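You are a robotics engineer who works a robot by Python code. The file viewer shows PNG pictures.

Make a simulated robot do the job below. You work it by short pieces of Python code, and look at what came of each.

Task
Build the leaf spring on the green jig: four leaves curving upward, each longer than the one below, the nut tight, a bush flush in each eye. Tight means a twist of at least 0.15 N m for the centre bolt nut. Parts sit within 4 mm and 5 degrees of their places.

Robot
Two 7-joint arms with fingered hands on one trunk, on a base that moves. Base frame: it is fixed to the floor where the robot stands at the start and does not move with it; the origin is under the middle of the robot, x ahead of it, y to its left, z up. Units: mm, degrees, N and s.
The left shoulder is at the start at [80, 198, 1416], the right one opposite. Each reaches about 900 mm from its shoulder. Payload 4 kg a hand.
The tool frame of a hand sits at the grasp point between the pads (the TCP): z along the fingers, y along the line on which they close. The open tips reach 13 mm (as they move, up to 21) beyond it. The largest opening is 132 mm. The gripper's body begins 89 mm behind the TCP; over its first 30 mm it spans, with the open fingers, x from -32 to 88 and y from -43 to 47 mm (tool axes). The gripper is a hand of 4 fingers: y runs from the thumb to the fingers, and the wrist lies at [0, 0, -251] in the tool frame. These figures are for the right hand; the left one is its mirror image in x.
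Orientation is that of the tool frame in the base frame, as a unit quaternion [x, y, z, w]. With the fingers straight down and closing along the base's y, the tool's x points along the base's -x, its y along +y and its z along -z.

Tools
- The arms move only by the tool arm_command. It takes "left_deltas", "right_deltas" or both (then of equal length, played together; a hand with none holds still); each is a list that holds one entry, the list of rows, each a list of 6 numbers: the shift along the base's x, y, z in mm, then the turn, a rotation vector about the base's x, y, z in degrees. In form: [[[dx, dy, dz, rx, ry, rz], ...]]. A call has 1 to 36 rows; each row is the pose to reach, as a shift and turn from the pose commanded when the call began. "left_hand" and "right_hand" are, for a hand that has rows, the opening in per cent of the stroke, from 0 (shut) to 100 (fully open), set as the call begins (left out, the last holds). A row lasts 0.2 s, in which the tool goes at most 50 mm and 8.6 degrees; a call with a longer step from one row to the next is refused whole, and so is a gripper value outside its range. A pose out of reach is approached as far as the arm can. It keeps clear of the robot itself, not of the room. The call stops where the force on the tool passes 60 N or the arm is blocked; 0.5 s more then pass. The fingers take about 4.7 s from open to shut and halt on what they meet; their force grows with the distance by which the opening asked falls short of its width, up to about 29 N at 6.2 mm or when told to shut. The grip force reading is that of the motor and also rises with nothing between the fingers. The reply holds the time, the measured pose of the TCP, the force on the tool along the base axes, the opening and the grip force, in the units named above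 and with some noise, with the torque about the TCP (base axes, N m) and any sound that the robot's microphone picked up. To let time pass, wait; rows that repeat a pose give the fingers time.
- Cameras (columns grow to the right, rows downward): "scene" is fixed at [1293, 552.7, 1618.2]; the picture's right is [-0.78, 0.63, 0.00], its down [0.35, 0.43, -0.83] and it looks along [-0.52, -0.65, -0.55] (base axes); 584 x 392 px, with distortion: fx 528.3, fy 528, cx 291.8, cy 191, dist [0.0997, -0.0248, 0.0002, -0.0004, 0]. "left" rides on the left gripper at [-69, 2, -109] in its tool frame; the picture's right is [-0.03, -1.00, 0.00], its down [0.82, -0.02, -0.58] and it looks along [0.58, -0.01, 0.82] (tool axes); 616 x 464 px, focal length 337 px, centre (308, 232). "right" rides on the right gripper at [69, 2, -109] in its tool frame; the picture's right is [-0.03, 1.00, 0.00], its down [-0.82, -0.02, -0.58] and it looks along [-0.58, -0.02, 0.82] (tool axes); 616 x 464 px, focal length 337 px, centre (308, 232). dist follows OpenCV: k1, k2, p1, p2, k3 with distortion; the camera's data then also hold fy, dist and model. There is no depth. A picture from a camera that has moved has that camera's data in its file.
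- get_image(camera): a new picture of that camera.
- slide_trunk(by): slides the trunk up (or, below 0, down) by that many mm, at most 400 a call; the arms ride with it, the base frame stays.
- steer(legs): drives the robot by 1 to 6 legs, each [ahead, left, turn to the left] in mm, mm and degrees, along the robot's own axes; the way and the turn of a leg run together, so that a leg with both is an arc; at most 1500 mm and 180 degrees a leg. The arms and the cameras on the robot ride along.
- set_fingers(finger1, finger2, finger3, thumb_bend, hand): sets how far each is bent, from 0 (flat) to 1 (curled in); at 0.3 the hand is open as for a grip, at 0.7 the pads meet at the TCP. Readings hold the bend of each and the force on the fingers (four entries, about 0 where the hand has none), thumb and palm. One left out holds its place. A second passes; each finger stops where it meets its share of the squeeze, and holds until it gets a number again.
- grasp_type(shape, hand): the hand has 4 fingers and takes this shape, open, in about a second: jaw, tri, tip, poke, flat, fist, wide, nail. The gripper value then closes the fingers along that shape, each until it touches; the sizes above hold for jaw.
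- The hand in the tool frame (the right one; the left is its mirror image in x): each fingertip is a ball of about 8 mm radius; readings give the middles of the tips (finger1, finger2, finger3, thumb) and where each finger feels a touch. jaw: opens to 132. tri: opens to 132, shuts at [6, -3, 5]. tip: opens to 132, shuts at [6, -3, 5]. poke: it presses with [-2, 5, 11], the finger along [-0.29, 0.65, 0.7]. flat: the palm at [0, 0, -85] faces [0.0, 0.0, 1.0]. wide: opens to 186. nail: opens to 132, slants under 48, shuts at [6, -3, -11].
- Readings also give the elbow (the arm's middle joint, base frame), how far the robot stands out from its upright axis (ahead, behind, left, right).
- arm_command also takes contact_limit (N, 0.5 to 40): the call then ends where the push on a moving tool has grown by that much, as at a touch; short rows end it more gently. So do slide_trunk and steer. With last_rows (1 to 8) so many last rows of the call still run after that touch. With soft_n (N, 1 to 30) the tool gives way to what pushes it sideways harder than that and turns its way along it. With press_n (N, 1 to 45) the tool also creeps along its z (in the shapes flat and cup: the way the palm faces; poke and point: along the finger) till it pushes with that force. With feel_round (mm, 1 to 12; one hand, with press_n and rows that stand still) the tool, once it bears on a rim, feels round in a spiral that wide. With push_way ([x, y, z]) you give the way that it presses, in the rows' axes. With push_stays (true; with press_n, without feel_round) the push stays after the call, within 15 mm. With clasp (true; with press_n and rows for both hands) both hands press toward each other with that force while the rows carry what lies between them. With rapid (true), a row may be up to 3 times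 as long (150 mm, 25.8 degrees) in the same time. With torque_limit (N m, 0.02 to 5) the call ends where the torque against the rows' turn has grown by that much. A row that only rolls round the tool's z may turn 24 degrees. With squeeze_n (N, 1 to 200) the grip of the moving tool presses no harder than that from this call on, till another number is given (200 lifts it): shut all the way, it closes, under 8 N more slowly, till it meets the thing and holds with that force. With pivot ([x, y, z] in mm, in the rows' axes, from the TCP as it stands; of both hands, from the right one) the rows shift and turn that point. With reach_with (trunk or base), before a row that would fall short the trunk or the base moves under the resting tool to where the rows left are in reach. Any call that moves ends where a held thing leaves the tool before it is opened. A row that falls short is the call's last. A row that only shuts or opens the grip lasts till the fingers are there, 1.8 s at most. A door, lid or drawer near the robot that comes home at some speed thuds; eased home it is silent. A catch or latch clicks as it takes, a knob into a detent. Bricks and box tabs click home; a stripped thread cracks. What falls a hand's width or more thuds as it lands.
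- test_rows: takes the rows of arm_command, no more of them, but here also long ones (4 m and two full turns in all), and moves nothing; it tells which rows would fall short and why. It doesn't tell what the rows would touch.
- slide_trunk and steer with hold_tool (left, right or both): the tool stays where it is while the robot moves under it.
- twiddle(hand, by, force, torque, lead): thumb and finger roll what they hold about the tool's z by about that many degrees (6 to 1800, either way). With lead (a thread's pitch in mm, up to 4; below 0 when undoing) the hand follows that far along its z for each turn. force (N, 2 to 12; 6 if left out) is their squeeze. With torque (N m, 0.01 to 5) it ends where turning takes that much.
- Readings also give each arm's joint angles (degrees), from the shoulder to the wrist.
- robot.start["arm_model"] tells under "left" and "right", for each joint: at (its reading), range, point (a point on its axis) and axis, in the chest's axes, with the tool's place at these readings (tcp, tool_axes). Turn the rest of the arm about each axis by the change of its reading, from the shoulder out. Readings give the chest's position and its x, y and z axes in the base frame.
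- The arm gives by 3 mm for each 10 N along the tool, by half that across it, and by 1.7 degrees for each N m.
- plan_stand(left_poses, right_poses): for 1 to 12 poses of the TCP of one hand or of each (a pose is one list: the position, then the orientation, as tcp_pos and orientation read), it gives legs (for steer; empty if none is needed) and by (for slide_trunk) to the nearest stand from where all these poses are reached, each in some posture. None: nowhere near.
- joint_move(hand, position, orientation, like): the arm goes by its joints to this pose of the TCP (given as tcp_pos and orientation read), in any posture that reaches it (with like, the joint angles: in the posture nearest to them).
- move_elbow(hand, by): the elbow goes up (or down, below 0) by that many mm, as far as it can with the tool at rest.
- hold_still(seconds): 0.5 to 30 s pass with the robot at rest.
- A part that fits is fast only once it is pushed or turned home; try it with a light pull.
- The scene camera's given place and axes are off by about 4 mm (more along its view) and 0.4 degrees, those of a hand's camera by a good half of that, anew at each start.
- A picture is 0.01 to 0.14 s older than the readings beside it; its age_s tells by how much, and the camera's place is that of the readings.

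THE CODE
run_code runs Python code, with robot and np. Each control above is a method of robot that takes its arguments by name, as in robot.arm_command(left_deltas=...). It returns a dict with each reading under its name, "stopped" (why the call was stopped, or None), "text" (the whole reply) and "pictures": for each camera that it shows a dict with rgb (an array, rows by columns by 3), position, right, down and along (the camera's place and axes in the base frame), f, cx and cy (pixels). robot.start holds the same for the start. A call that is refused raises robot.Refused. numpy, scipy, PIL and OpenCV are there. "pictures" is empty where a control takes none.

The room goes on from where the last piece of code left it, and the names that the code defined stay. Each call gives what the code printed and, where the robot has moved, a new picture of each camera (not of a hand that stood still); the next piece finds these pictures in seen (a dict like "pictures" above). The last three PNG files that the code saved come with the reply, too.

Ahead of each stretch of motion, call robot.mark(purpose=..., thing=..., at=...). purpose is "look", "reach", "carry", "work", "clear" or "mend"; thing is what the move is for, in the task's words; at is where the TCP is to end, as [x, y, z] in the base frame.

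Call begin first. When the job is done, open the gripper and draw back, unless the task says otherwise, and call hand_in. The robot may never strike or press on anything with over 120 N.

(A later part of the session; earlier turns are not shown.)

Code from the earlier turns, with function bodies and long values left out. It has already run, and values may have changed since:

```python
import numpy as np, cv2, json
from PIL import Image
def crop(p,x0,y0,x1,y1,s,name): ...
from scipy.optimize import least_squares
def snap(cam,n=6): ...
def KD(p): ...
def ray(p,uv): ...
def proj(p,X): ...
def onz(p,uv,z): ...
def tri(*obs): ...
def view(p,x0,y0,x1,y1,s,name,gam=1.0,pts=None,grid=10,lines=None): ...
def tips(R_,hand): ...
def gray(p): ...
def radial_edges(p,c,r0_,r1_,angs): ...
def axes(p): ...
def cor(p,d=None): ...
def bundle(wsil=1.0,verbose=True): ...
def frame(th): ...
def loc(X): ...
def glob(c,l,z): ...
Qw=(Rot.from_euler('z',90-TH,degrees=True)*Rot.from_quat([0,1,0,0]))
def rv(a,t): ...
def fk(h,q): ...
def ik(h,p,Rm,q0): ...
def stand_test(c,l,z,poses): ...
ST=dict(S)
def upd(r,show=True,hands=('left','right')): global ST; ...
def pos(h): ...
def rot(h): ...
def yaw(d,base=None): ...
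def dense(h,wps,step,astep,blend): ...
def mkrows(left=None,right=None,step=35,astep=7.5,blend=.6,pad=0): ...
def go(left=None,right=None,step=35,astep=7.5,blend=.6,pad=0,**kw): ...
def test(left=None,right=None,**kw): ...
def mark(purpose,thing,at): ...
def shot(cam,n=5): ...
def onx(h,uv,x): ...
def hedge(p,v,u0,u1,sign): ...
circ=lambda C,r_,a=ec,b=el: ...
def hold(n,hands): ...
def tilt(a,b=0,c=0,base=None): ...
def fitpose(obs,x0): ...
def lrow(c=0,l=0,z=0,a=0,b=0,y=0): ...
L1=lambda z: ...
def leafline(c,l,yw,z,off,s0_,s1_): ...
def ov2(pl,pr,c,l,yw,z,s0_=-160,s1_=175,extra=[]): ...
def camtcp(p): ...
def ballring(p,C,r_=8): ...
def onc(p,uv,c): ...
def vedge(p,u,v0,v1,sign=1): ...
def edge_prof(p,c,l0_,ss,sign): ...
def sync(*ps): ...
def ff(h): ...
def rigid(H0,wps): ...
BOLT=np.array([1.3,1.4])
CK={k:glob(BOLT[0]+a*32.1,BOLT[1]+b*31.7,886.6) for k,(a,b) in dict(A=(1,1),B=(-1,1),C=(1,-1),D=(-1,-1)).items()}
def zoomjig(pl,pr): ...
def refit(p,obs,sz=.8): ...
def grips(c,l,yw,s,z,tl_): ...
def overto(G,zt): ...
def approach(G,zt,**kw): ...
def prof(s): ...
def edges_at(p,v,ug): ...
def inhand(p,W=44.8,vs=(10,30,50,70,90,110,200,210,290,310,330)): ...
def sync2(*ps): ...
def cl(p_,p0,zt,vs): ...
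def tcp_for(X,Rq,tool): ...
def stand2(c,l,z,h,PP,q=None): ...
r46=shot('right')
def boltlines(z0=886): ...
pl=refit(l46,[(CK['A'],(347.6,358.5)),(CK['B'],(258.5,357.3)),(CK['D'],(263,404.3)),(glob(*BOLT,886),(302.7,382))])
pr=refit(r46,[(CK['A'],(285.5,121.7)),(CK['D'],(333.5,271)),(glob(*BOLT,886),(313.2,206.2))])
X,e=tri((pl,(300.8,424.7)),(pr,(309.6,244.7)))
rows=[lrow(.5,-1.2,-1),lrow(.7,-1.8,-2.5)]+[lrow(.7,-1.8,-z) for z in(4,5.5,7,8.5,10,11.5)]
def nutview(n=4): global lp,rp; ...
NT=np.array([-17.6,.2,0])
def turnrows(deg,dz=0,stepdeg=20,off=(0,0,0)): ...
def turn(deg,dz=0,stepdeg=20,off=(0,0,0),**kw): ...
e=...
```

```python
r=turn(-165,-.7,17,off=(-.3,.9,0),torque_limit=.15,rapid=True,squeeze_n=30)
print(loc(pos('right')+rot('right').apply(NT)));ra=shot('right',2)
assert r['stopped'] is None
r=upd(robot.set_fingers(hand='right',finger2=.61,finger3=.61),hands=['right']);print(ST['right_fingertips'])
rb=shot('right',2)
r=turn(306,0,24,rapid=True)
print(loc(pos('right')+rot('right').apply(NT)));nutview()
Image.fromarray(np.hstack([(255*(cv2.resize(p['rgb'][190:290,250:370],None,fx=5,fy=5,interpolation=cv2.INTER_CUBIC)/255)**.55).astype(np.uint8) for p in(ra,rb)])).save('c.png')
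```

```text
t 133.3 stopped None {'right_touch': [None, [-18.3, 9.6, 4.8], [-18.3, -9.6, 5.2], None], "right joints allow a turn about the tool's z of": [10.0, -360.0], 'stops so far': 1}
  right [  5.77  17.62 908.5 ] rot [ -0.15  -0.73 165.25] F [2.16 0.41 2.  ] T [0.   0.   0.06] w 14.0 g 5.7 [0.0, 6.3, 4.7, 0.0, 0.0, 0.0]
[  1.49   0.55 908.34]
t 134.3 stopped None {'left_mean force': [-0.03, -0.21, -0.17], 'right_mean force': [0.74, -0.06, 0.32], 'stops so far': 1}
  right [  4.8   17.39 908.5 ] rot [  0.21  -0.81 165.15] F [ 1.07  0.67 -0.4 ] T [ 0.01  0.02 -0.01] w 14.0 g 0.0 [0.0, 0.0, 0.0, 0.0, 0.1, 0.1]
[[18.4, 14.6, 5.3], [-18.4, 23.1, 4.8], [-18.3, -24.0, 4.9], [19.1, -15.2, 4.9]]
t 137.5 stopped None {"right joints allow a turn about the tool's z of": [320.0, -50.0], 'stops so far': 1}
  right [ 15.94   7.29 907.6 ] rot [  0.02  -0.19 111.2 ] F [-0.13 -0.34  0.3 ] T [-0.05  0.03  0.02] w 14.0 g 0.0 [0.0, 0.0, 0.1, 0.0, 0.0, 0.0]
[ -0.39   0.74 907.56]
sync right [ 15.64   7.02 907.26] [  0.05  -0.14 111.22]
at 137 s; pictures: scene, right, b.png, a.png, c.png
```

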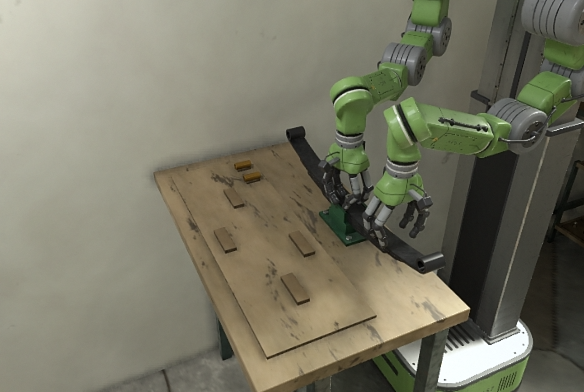

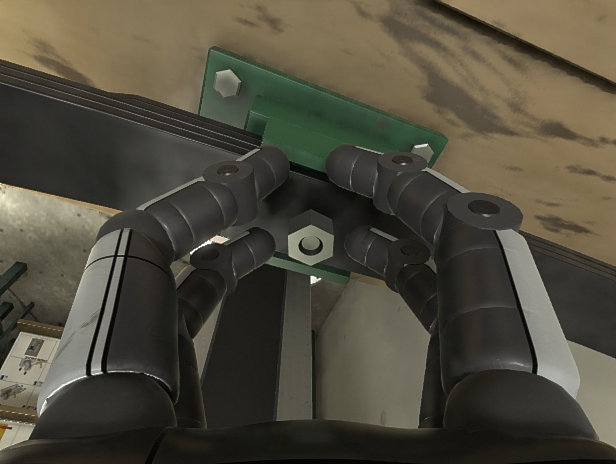

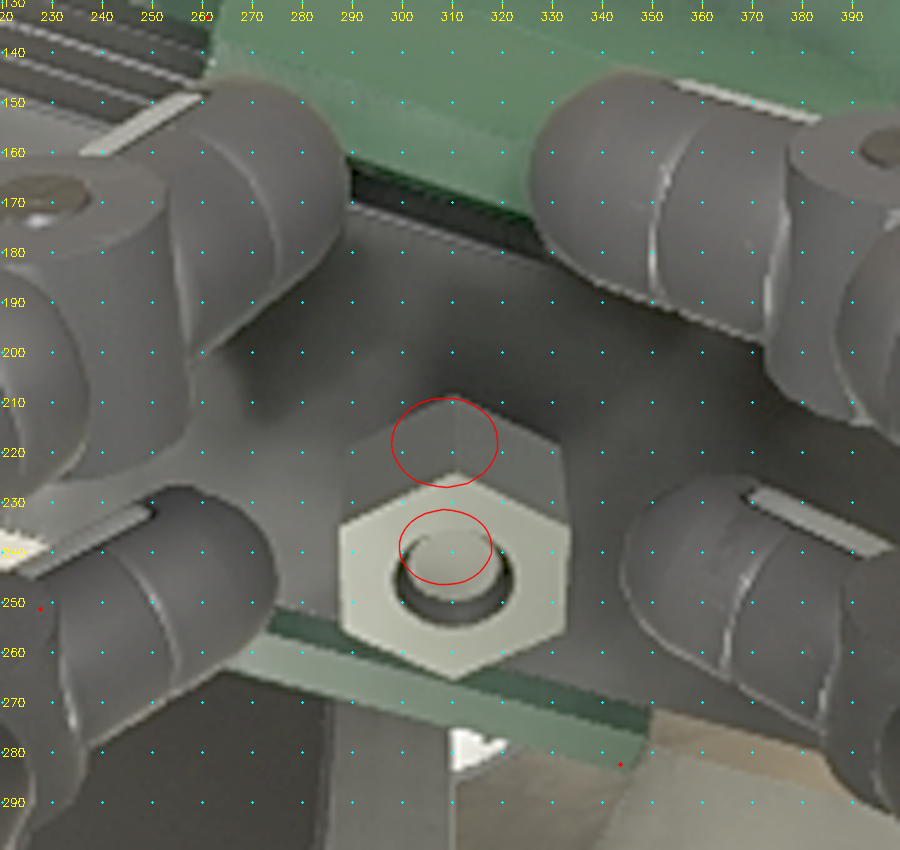

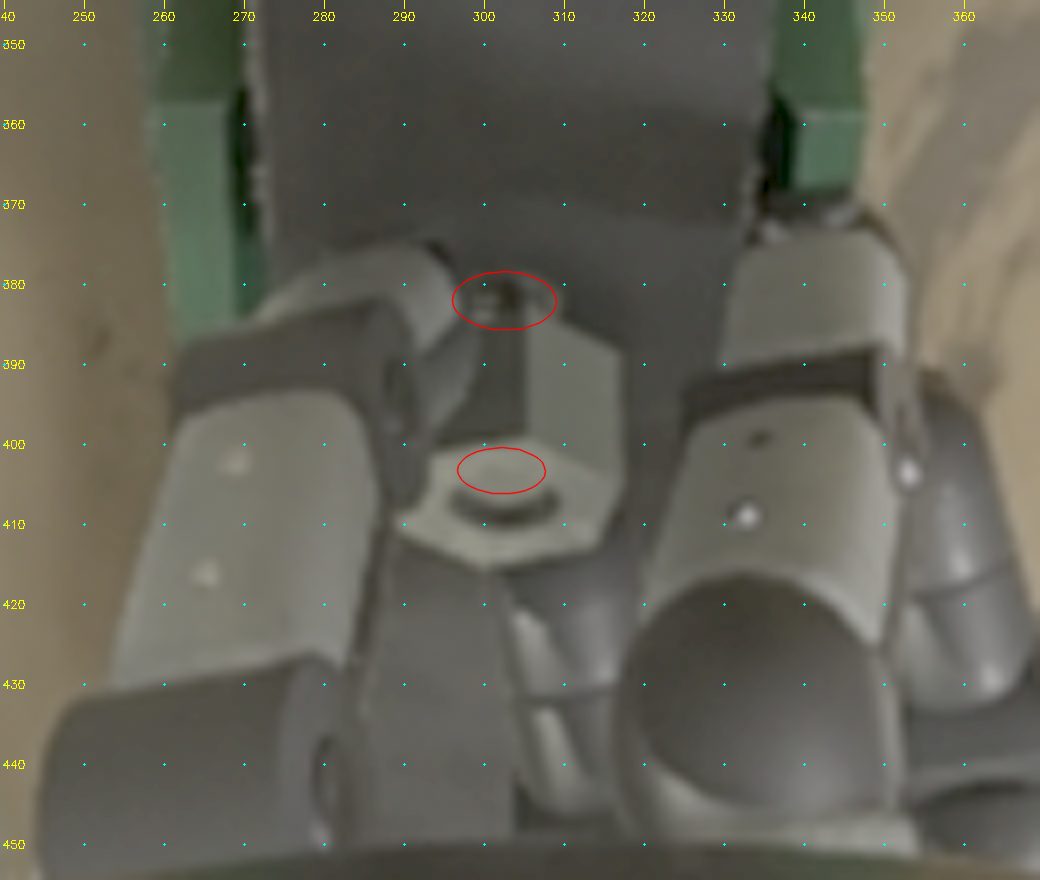

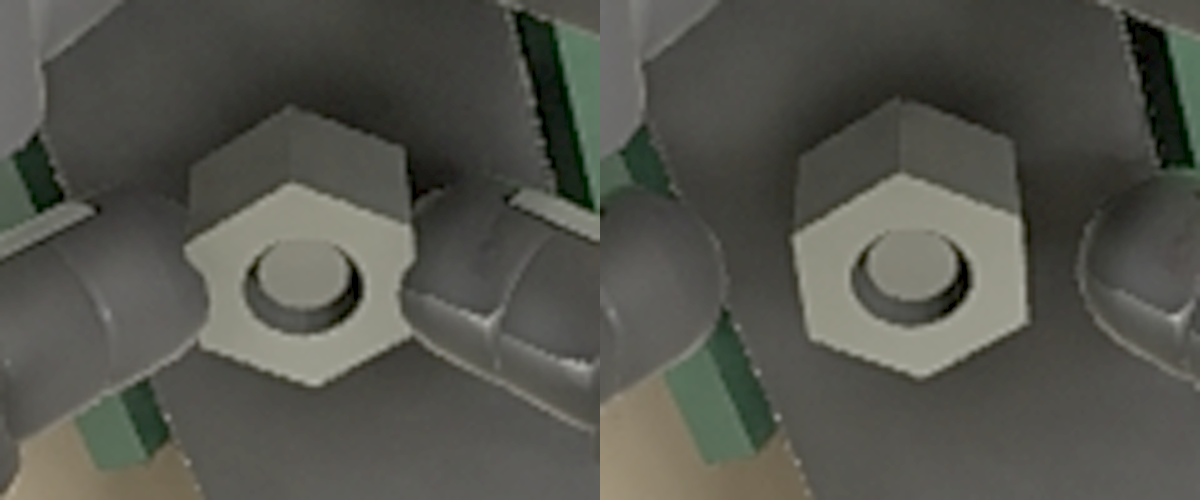

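```python
import inspect
print(loc(pos('right')), ST.keys())
nutview()
```

```text
[ 15.64   7.02 907.26] dict_keys(['stopped', 'text', 'time', 'left_tcp_pos', 'left_orientation', 'left_ft_force', 'left_wrist_torque', 'left_width', 'left_finger_force', 'left_shape', 'left_bend', 'left_finger forces', 'left_fingertips', 'left_joint angles', 'left_elbow', 'right_tcp_pos', 'right_orientation', 'right_ft_force', 'right_wrist_torque', 'right_width', 'right_finger_force', 'right_shape', 'right_bend', 'right_finger forces', 'right_fingertips', 'right_joint angles', 'right_elbow', 'trunk travel left (down, up)', 'robot x, y, heading', 'stands out', 'chest position', 'chest axes', 'pictures', 'arm_model', "left joints allow a turn about the tool's z of", "right joints allow a turn about the tool's z of", 'left_touch', 'left_mean force', 'right_mean force', 'stopped in row 11 (left hand)', 'stopped in row 2 (left hand)', 'right_touch', 'stopped in row 13 (left hand)', 'stopped in row 9 (left hand)', 'stopped in row 4 (left hand)', 'stopped in row 10 (right hand)', 'stops so far', 'stopped in row 8 (right hand)', 'stopped in row 6 (right hand)'])
sync right [ 15.49   6.88 907.08] [  0.05  -0.14 111.22]
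at 137 s; pictures: b.png, a.png
```

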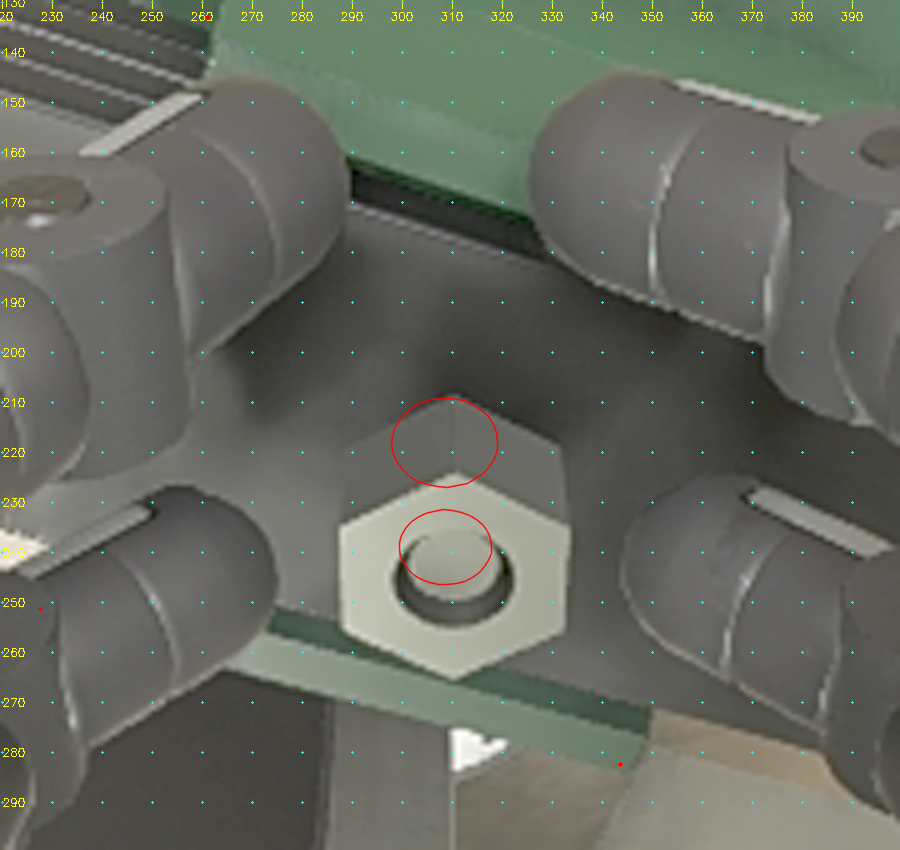

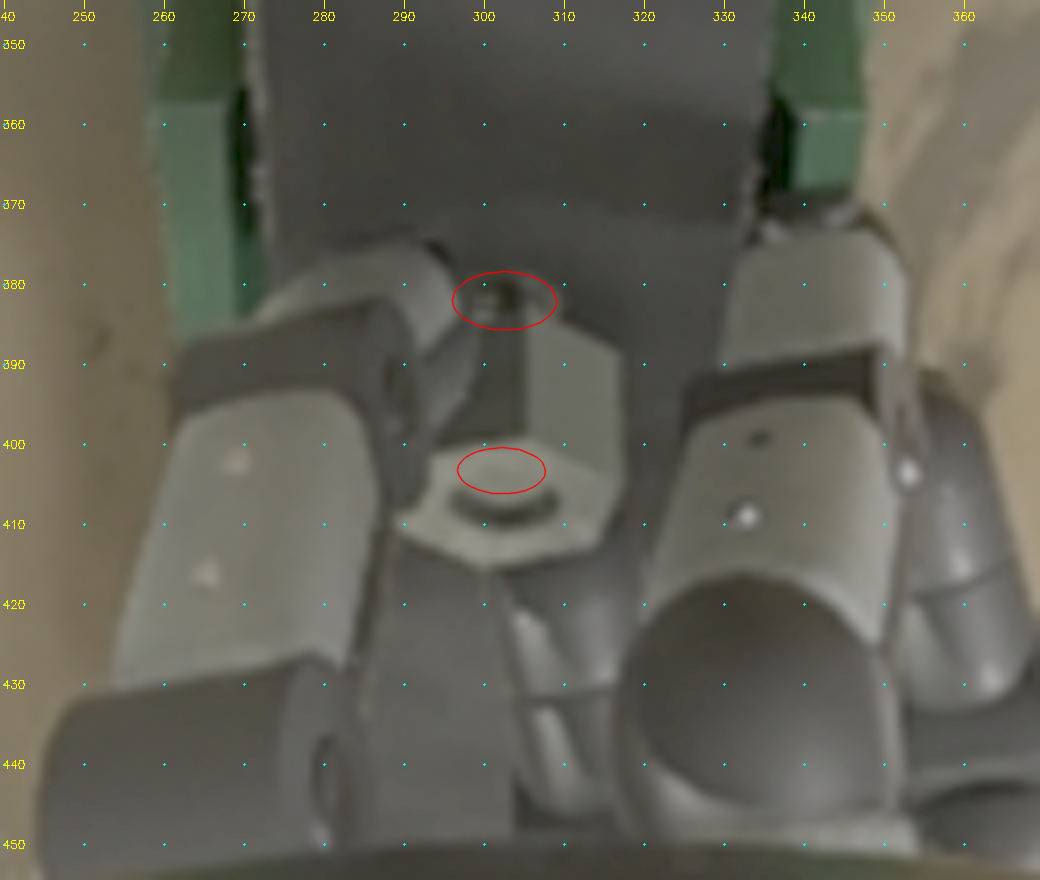

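```python
def yawnow(h='right'):
    x=rot(h).apply([1,0,0]);x0=Qw.apply([1,0,0])
    return np.degrees(np.arctan2(np.cross(x0,x)[2],x0@x))
def axisnow(): return loc(pos('right')+rot('right').apply(NT))
print(yawnow(),axisnow())
mark('work','centre bolt nut',pos('right')-[0,0,1.3])
upd(robot.set_fingers(hand='right',finger2=.8,finger3=.8),hands=['right'])
print(tips(ST,'right'))
r=turn(-305,-1.25,20,rapid=True,torque_limit=.2)
print(yawnow(),axisnow(),r['text'][-300:])
nutview()
```

```text
111.22048540703632 [ -0.84   0.32 907.06]
t 138.8 stopped None {'left_mean force': [-0.34, 0.09, 0.0], 'right_mean force': [0.06, -0.17, 0.19], 'right_touch': [None, [-18.7, 9.1, 4.0], [-18.5, -9.9, 2.6], None], 'stops so far': 1}
  right [ 16.11   7.02 906.5 ] rot [  0.02  -0.19 110.97] F [0.98 1.06 0.2 ] T [ 0.01 -0.04 -0.04] w 14.0 g 8.5 [0.0, 8.1, 8.0, 0.0, 0.0, 0.0]
[[ 582.47 -187.94  901.21]
 [ 546.4  -192.83  901.93]
 [ 542.45 -163.1   903.49]
 [ 579.24 -158.31  901.67]]
t 142.8 stopped None {'right_touch': [None, [-19.1, 9.8, 4.8], [-17.6, -9.4, 2.5], None], "right joints allow a turn about the tool's z of": [10.0, -360.0], 'stops so far': 1}
  right [  4.06  17.93 906.3 ] rot [  0.26  -0.21 166.07] F [ 1.58 -0.14  0.  ] T [ 0.06 -0.02  0.09] w 14.0 g 9.3 [0.0, 9.6, 8.5, 0.1, 0.0, 0.0]
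166.07420778156788 [  0.01   0.8  906.26] ol's z of: [10.0, -360.0]
trunk travel left (down, up): [-733.0, 107.0]
robot x, y, heading: [117.3, -126.7, -13.1]
stands out: [504.0, 275.0, 316.0, 292.0]
chest position: [117.6, -124.3, 1322.1]
chest axes: [[0.9739, -0.2271, -0.0021], [0.2271, 0.9739, -0.0005], [0.0021, 0.0, 1.0]]
stops so far: 1
sync right [  4.71  17.61 906.97] [  0.5   -0.28 165.94]
at 143 s; pictures: scene, right, b.png, a.png
```

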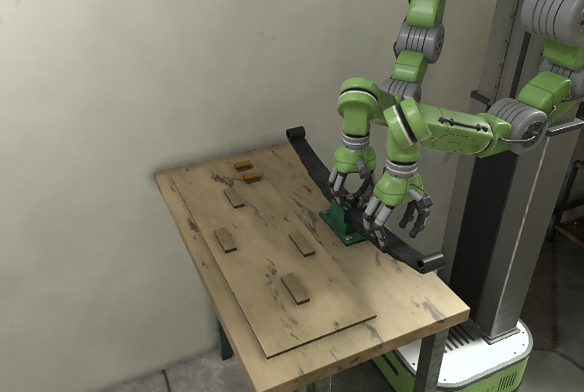

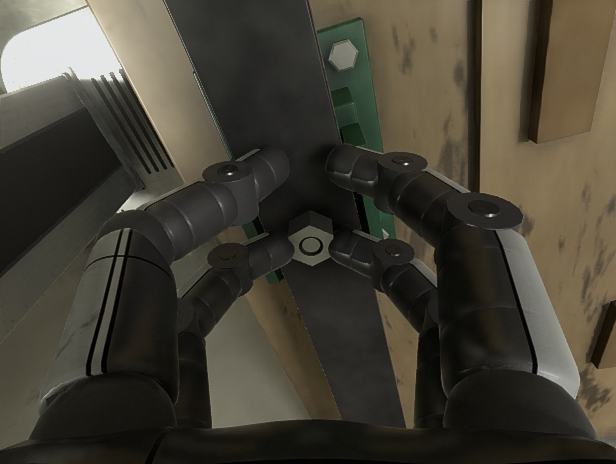

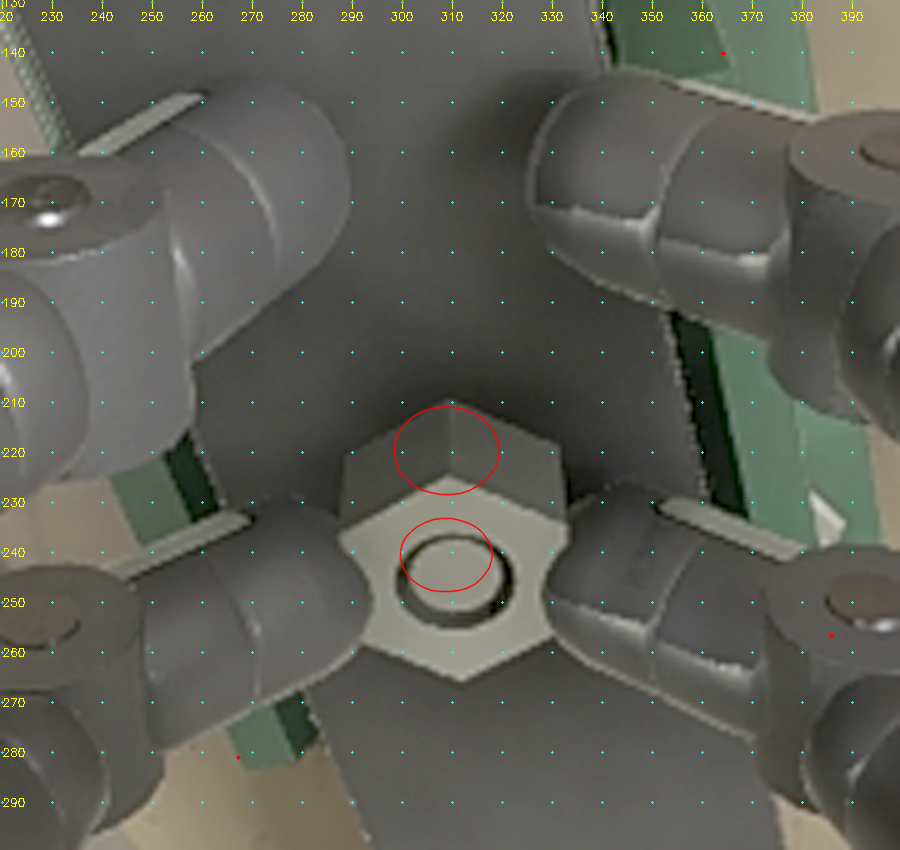

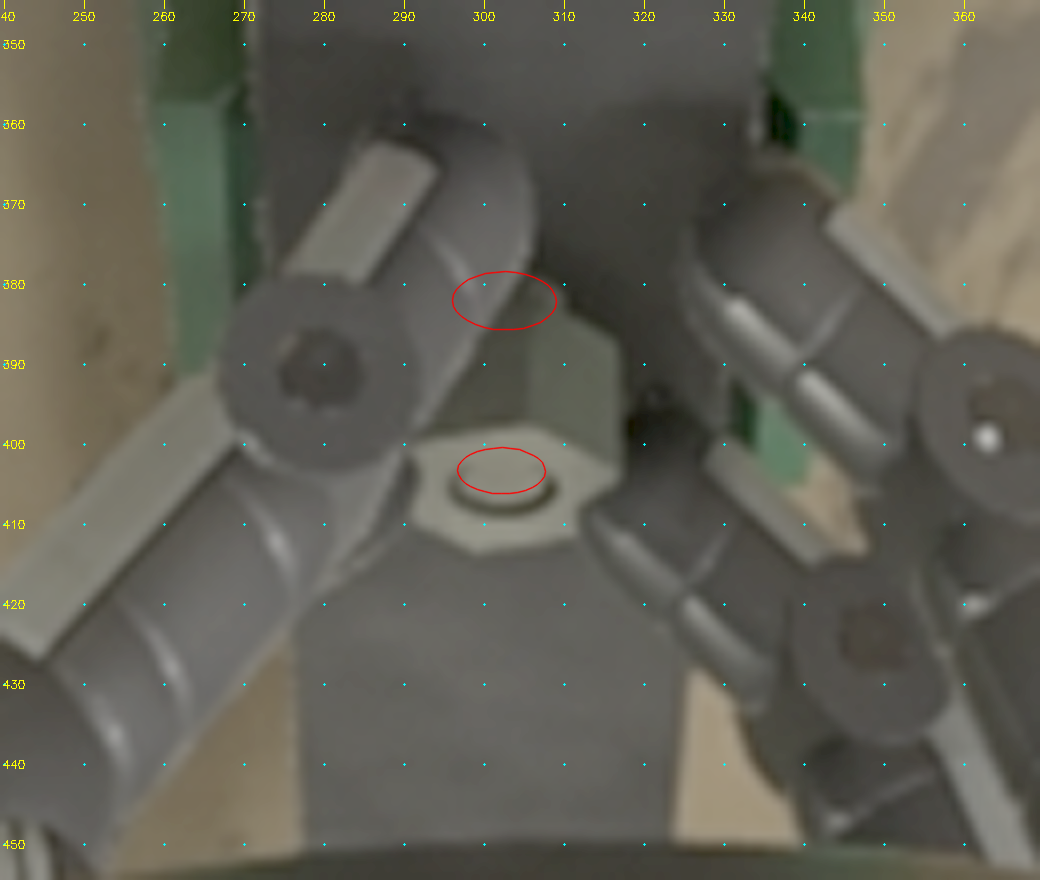

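```python
def stroke(back=305,dzb=0,fwd=-305,lim=.2,off=(0,0,0),dz=-1.25,step=22):
    mark('work','centre bolt nut',pos('right')+[0,0,dzb+dz])
    upd(robot.set_fingers(hand='right',finger2=.61,finger3=.61),show=False)
    r=turn(back,dzb,24,off=off,rapid=True)
    if r['stopped']: return r
    r=upd(robot.set_fingers(hand='right',finger2=.8,finger3=.8),hands=['right'])
    t=r['right_touch']
    assert t[1] and t[2] and abs(t[1][1]-t[2][1]-19)<2.2, t
    r=turn(fwd,dz,step,rapid=True,torque_limit=lim)
    print(yawnow(),axisnow())
    return r
r=stroke(dzb=-1.3)
if not r['stopped']: r=stroke()
nutview()
```

```text
t 147.3 stopped None {"right joints allow a turn about the tool's z of": [320.0, -50.0], 'stops so far': 1}
  right [ 18.21   5.98 906.5 ] rot [ -0.06  -0.3  111.31] F [0.76 0.28 0.4 ] T [-0.02  0.03 -0.01] w 14.0 g 0.1 [0.0, 0.0, 0.0, 0.0, 0.0, 0.0]
t 148.1 stopped None {'left_mean force': [0.06, 0.04, -0.44], 'right_mean force': [-0.07, 0.67, 0.02], 'right_touch': [None, [-17.9, 9.3, 2.2], [-19.5, -10.0, 3.9], None], 'stops so far': 1}
  right [ 17.24   6.16 906.  ] rot [ -0.08  -0.11 111.08] F [ 0.12  1.67 -0.1 ] T [ 0.04  0.02 -0.01] w 14.0 g 7.9 [0.0, 8.3, 9.1, 0.0, 0.1, 0.0]
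t 151.6 stopped None {'right_touch': [None, [-17.7, 10.1, 2.6], [-19.6, -8.9, 3.5], None], "right joints allow a turn about the tool's z of": [10.0, -360.0], 'stops so far': 1}
  right [  5.81  16.6  904.3 ] rot [  0.13  -0.1  166.07] F [ 1.44 -1.71 -0.6 ] T [ 0.03 -0.    0.06] w 14.0 g 9.3 [0.0, 10.1, 8.3, 0.0, 0.1, 0.0]
166.07436053142558 [  1.77  -0.53 904.28]
t 156.5 stopped None {"right joints allow a turn about the tool's z of": [320.0, -50.0], 'stops so far': 1}
  right [ 15.97   7.2  904.3 ] rot [  0.11  -0.08 111.42] F [-0.09  0.39 -0.6 ] T [ 0.03 -0.    0.03] w 14.0 g 0.0 [0.1, 0.0, 0.0, 0.0, 0.0, 0.0]
t 157.3 stopped None {'left_mean force': [0.03, -0.3, 0.23], 'right_mean force': [-0.24, 0.28, 0.06], 'right_touch': [None, [-17.6, 9.2, 3.7], [-18.4, -10.1, 4.1], None], 'stops so far': 1}
  right [ 16.59   6.73 903.4 ] rot [ -0.08  -0.11 111.08] F [-0.14  0.17 -0.5 ] T [ 0.01 -0.06 -0.04] w 14.0 g 7.9 [0.0, 8.0, 8.4, 0.1, 0.0, 0.0]
t 161.2 stopped None {'right_touch': [None, [-19.5, 9.9, 4.6], [-17.5, -9.2, 4.0], None], "right joints allow a turn about the tool's z of": [10.0, -360.0], 'stops so far': 1}
  right [  5.24  17.7  903.  ] rot [  0.13  -0.1  166.23] F [ 1.56  0.78 -1.1 ] T [ 0.13 -0.03  0.03] w 14.0 g 8.3 [0.0, 9.2, 7.9, 0.1, 0.0, 0.0]
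166.23190649165295 [  1.25   0.55 902.98]
sync right [  4.35  17.09 902.8 ] [  0.03  -0.   166.24]
at 161 s; pictures: scene, right, b.png, a.png
```

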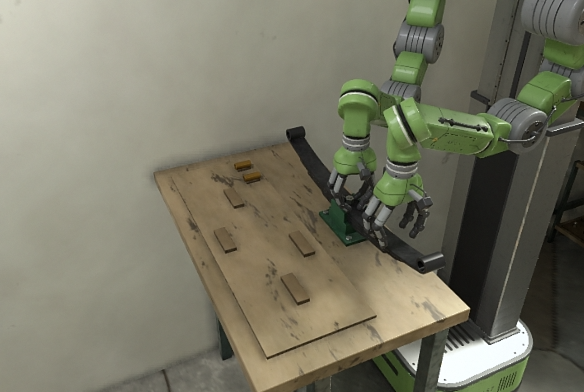

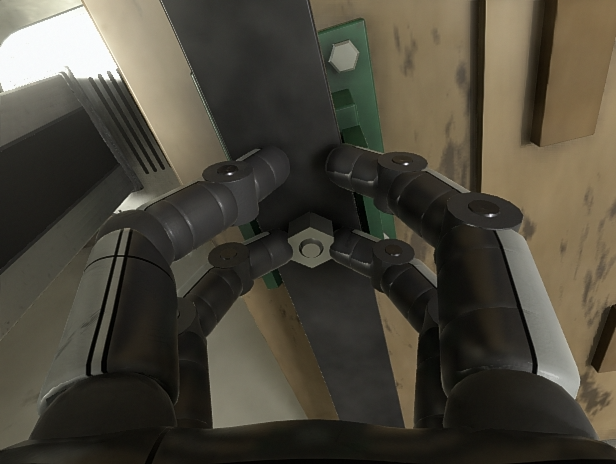

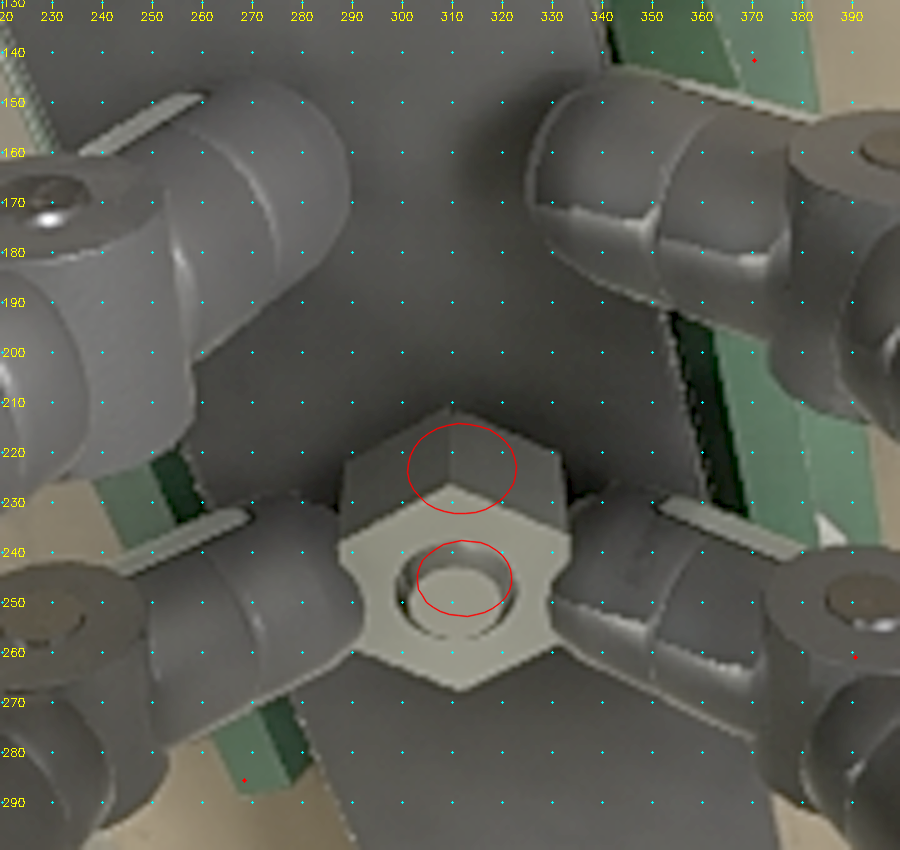

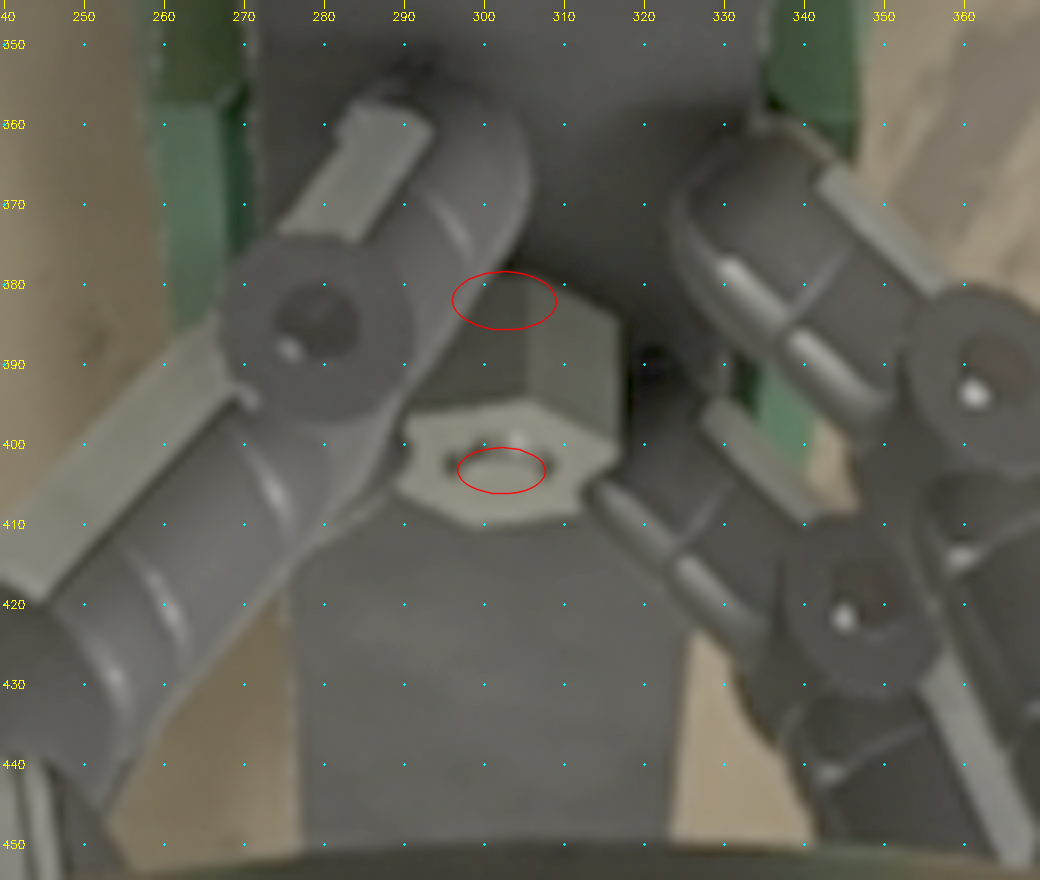

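```python
r=stroke(dz=-1.0)
if not r['stopped']: r=stroke(dz=-.9)
print(np.array([loc(x) for x in tips(ST,'right')]))
nutview()
```

```text
t 166.1 stopped None {"right joints allow a turn about the tool's z of": [320.0, -50.0], 'stops so far': 1}
  right [ 18.98   5.76 902.8 ] rot [ -0.02   0.19 111.31] F [-0.37 -0.6  -0.2 ] T [-0.03 -0.02  0.01] w 14.0 g 0.1 [0.0, 0.0, 0.1, 0.0, 0.0, 0.1]
t 167.4 stopped None {'left_mean force': [-0.1, 0.12, -0.1], 'right_mean force': [0.23, 0.15, 0.06], 'right_touch': [None, [-18.6, 8.8, 3.8], [-18.8, -10.6, 4.0], None], 'stops so far': 1}
  right [ 18.94   5.95 902.5 ] rot [ -0.08  -0.11 111.08] F [ 0.57  1.06 -0.2 ] T [ 0.03 -0.08  0.01] w 14.0 g 8.7 [0.1, 8.2, 8.0, 0.0, 0.1, 0.0]
t 171.0 stopped None {'right_touch': [None, [-17.6, 10.0, 3.8], [-18.2, -9.5, 2.7], None], "right joints allow a turn about the tool's z of": [10.0, -360.0], 'stops so far': 1}
  right [  5.14  17.67 902.9 ] rot [ -0.05  -0.6  165.66] F [3.24 1.08 0.3 ] T [ 0.1  -0.03  0.06] w 14.0 g 8.6 [0.1, 9.6, 7.5, 0.0, 0.0, 0.0]
165.66153184380494 [  0.98   0.57 902.77]
t 176.0 stopped None {'right_touch': [None, None, [-19.6, -23.8, 15.1], None], "right joints allow a turn about the tool's z of": [320.0, -50.0], 'stops so far': 1}
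  right [ 17.64   7.49 903.3 ] rot [ -0.3    0.06 111.31] F [-0.04  0.61  1.3 ] T [ 0.03  0.02 -0.01] w 13.6 g 0.7 [0.0, 0.0, 0.5, 0.0, 0.1, 0.0]
t 176.9 stopped None {'left_mean force': [-0.04, -0.06, 0.05], 'right_mean force': [-0.4, -0.16, 0.03], 'right_touch': [None, [-18.1, 9.4, 4.0], [-18.9, -10.7, 4.2], [19.3, -16.3, 14.0]], 'stops so far': 1}
  right [ 15.9    7.49 901.9 ] rot [ -0.27  -0.13 111.08] F [-0.34 -0.29  0.6 ] T [ 0.07 -0.09  0.  ] w 13.6 g 10.1 [0.1, 9.3, 9.2, 0.1, 2.3, 0.0]
t 178.9 stopped stopped in row 8 (right hand): the torque grew by the amount asked; the commanded pose is now the measured one {'right_touch': [None, [-17.7, 11.6, 5.0], [-19.3, -6.6, 1.6], [22.4, -27.7, 16.9]], "right joints allow a turn about the tool's z of": [200.0, -170.0], 'stops so far': 1, 'stopped in row 8 (right hand)': 'the torque grew by the amount asked; the commanded pose is now the measured one'}
  right [  0.5  -13.76 902.8 ] rot [  0.04  -1.06 -13.16] F [ 6.16  3.93 -0.3 ] T [-0.03 -0.1   0.19] w 24.2 g 12.7 [0.0, 10.6, 7.6, 0.1, 7.5, 0.0]
-13.158395455494022 [  4.31   3.43 902.85]
[[-17.8  -28.36 897.18]
 [-12.24   7.72 897.34]
 [ 17.16   0.63 900.79]
 [ 20.55 -37.62 894.7 ]]
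sync right [  0.97 -13.56 902.77] [  0.04  -1.05 -13.23]
at 179 s; pictures: scene, right, b.png, a.png
```

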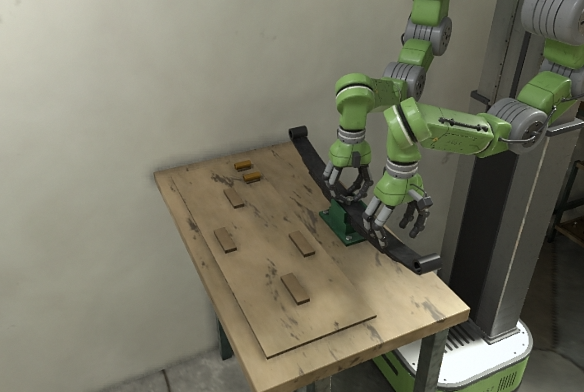

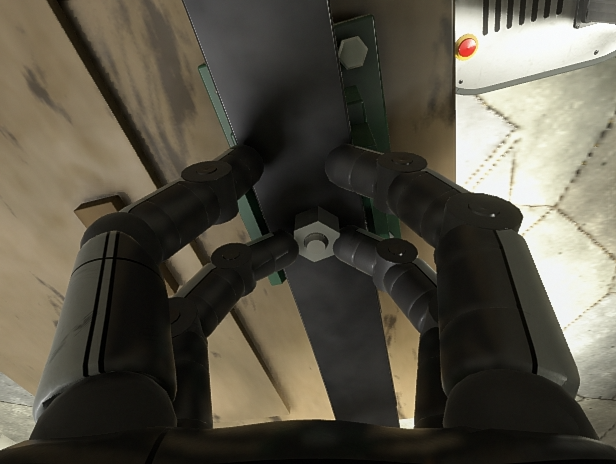

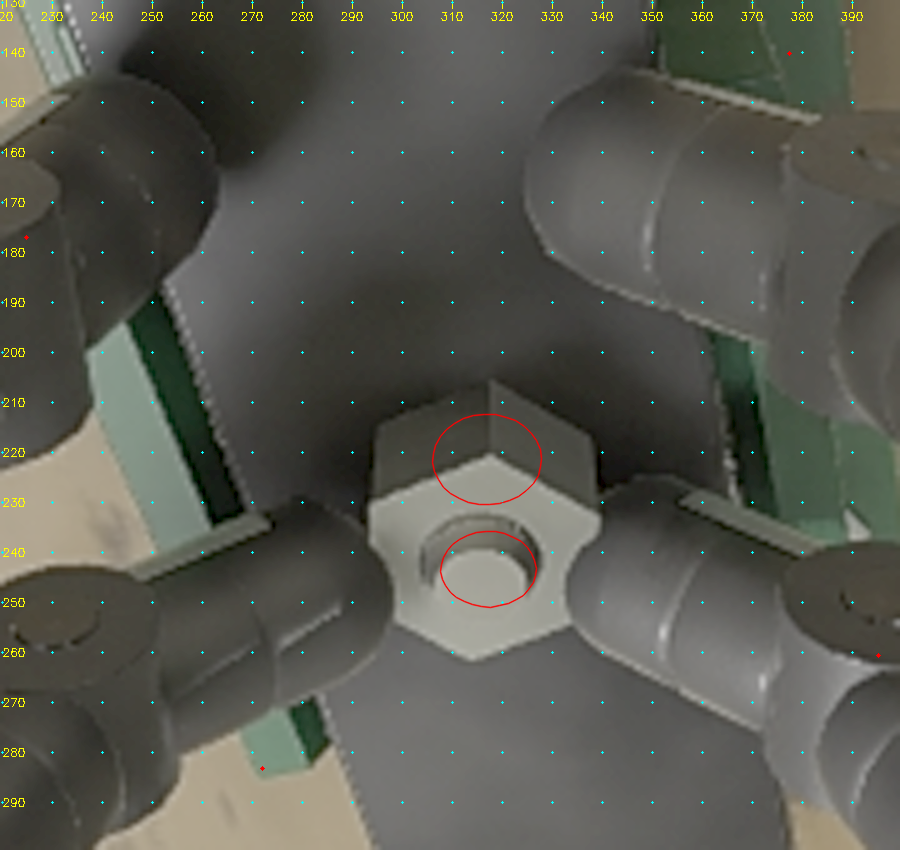

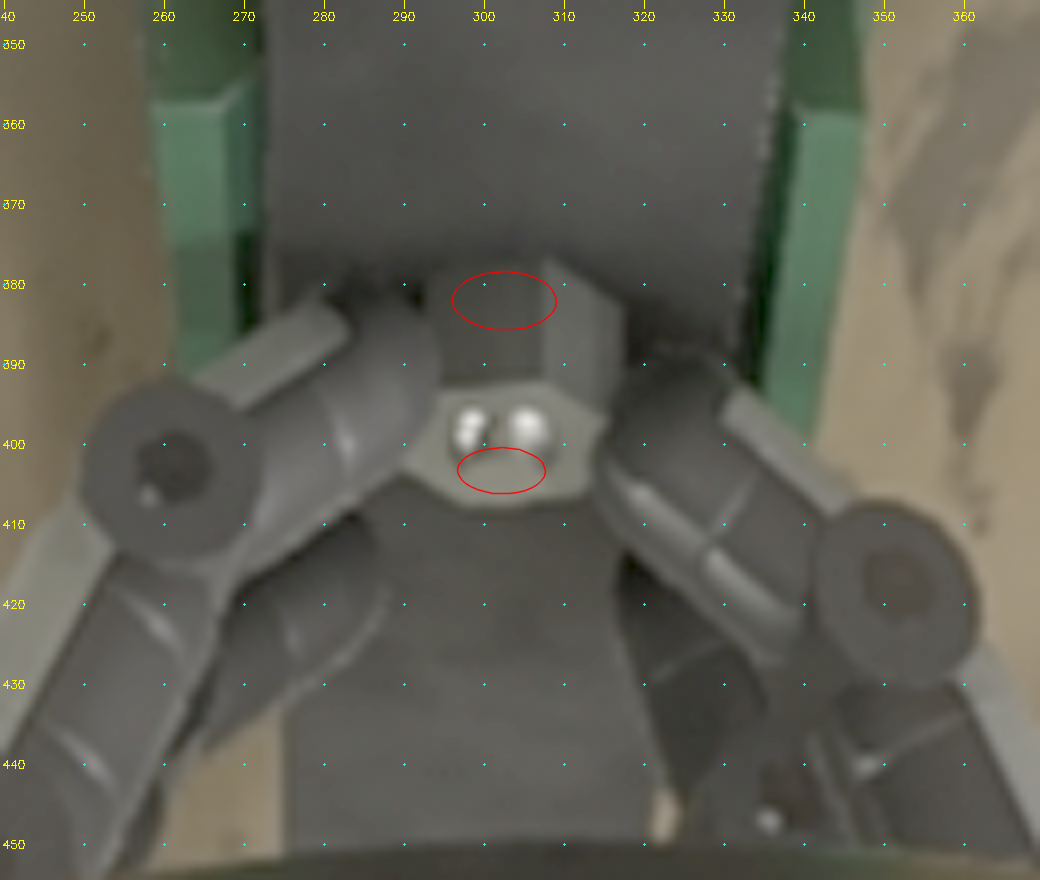

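```python
print(ST['right_bend'],ST['left_bend'],ST['left_width'],np.array([loc(x) for x in tips(ST,'left')]))
lp=shot('left',6);sp=shot('scene',6)
view(pl|{'rgb':lp['rgb']},0,0,616,464,2,'a.png',.55,grid=50)
view(cor(sp),260,110,470,290,5,'b.png',.6)
```

```text
[0.66, 0.65, 0.68, 0.63] [0.54, 0.53, 0.54, 0.53] 56.1 [[-34.81 196.78 919.09]
 [-34.01 159.88 918.9 ]
 [ 35.99 160.79 919.21]
 [ 37.18 195.48 918.99]]
at 179 s; pictures: a.png, b.png
```

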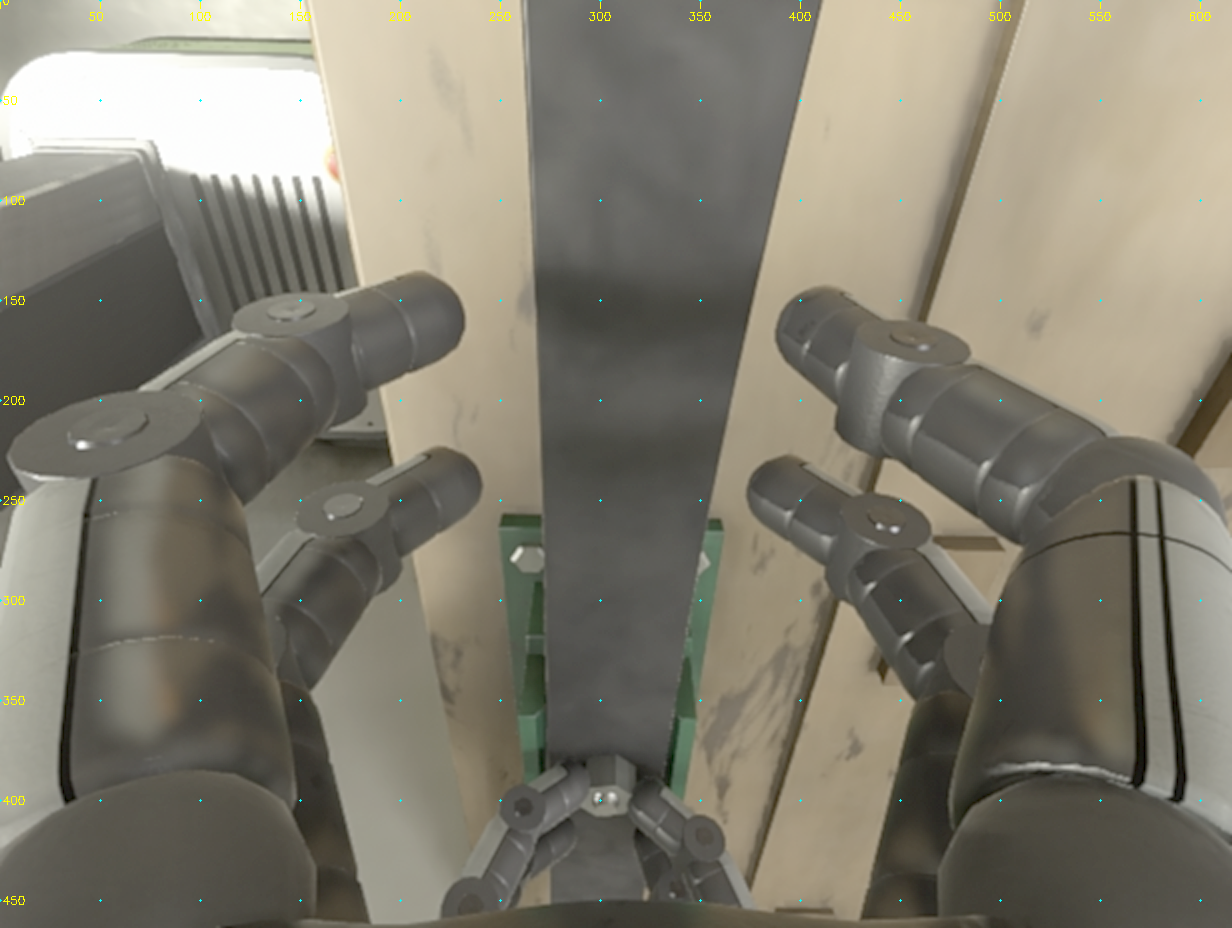

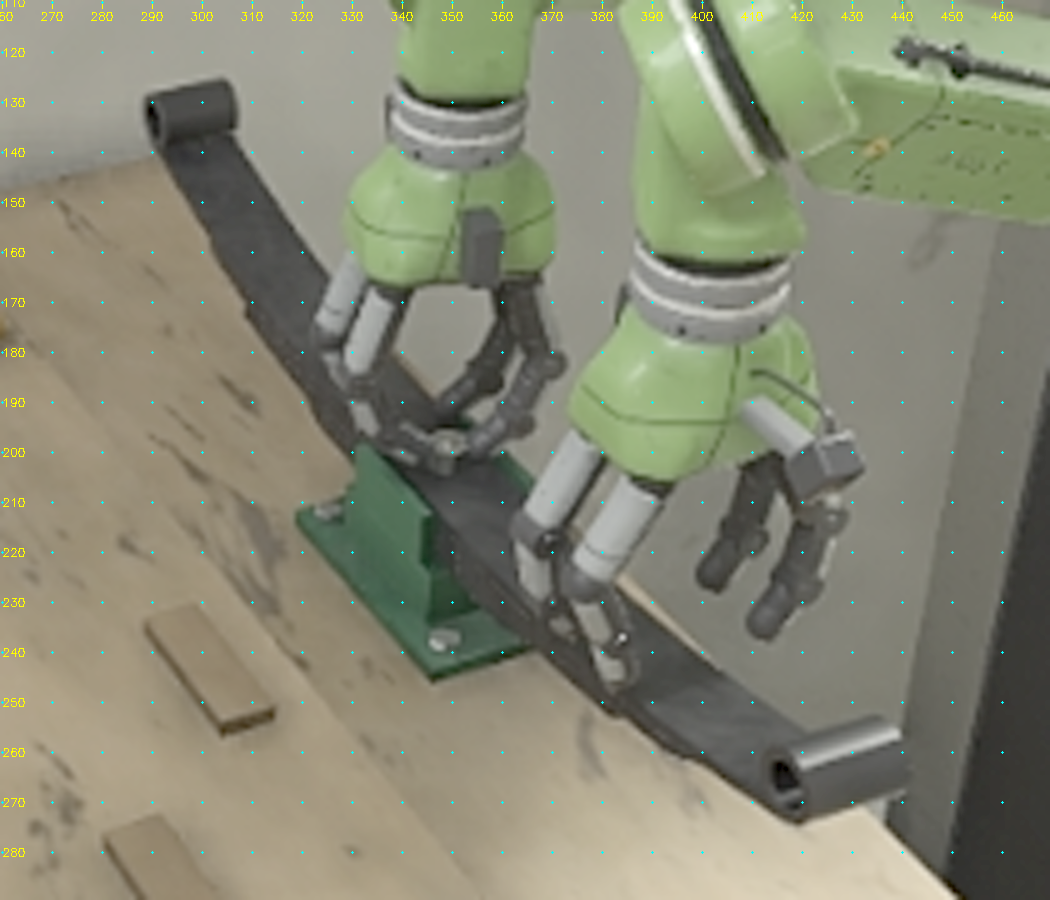

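```python
def onleaf(p,uv,dz=0):
    z=890
    for i in range(8):
        X=onz(p,uv,z);z=886.5+dz+38*(loc(X)[1]/295)**2
    return loc(X)
for a,b in [((264,5),(410,5)),((267.5,100),(388,100)),((270,200),(366.5,200)),((272.5,300),(347.5,300))]:
    A,B=onleaf(pl,a),onleaf(pl,b);print(A,B,(A+B)/2,B[0]-A[0],np.degrees(((A+B)[0]/2-1.3)/((A+B)[1]/2-1.4)))
hexa=lambda z,a0,c=BOLT:np.array([glob(c[0]+10.97*np.cos(np.radians(a0+60*k)),c[1]+10.97*np.sin(np.radians(a0+60*k)),z) for k in range(7)])
def f(x):
    H=proj(pl,hexa(x[0],x[1]));L=proj(pl,hexa(x[0]-x[2],x[1]))
    return np.r_[H[1]-[307.6,392.5],H[0]-[317,397.7],L[1]-[308.5,376.6],L[0]-[317.6,383]]
o=least_squares(f,[899,10,11]);print(o.x,o.fun)
view(pl|{'rgb':lp['rgb']},240,0,430,380,3,'a.png',.5,grid=20)
view(pl|{'rgb':lp['rgb']},270,365,335,420,14,'b.png',.5,lines=[hexa(o.x[0],o.x[1]),hexa(886.5,o.x[1])])
print(np.array([loc(x) for x in tips(ST,'right')]), rot('right').inv().apply(tips(ST,'right')-pos('right')))
```

```text
[-12.93 242.85 912.25] [ 29.83 243.84 912.46] [  8.45 243.34 912.36] 42.7562672676155 1.6938812438382391
[-13.77 214.69 906.63] [ 28.96 215.75 906.83] [  7.6  215.22 906.73] 42.72255413883066 1.6870955267927201
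[-15.49 169.54 899.05] [ 27.94 170.7  899.22] [  6.23 170.12 899.14] 43.42667000192733 1.6730537600608288
[-17.88  96.09 890.53] [ 26.84  97.35 890.64] [  4.48  96.72 890.59] 44.71728331581514 1.9107131925166663
[899.48   8.89  11.91] [ 0.35 -0.62  0.05  0.62 -0.51 -0.04 -0.85  0.06]
[[-17.35 -28.14 897.16]
 [-11.75   7.94 897.31]
 [ 17.64   0.81 900.75]
 [ 20.99 -37.45 894.67]] [[ 18.4  14.6   5.3]
 [-18.   17.4   5.2]
 [-17.8 -12.9   2.3]
 [ 18.7 -24.8   8.5]]
at 179 s; pictures: a.png, b.png
```

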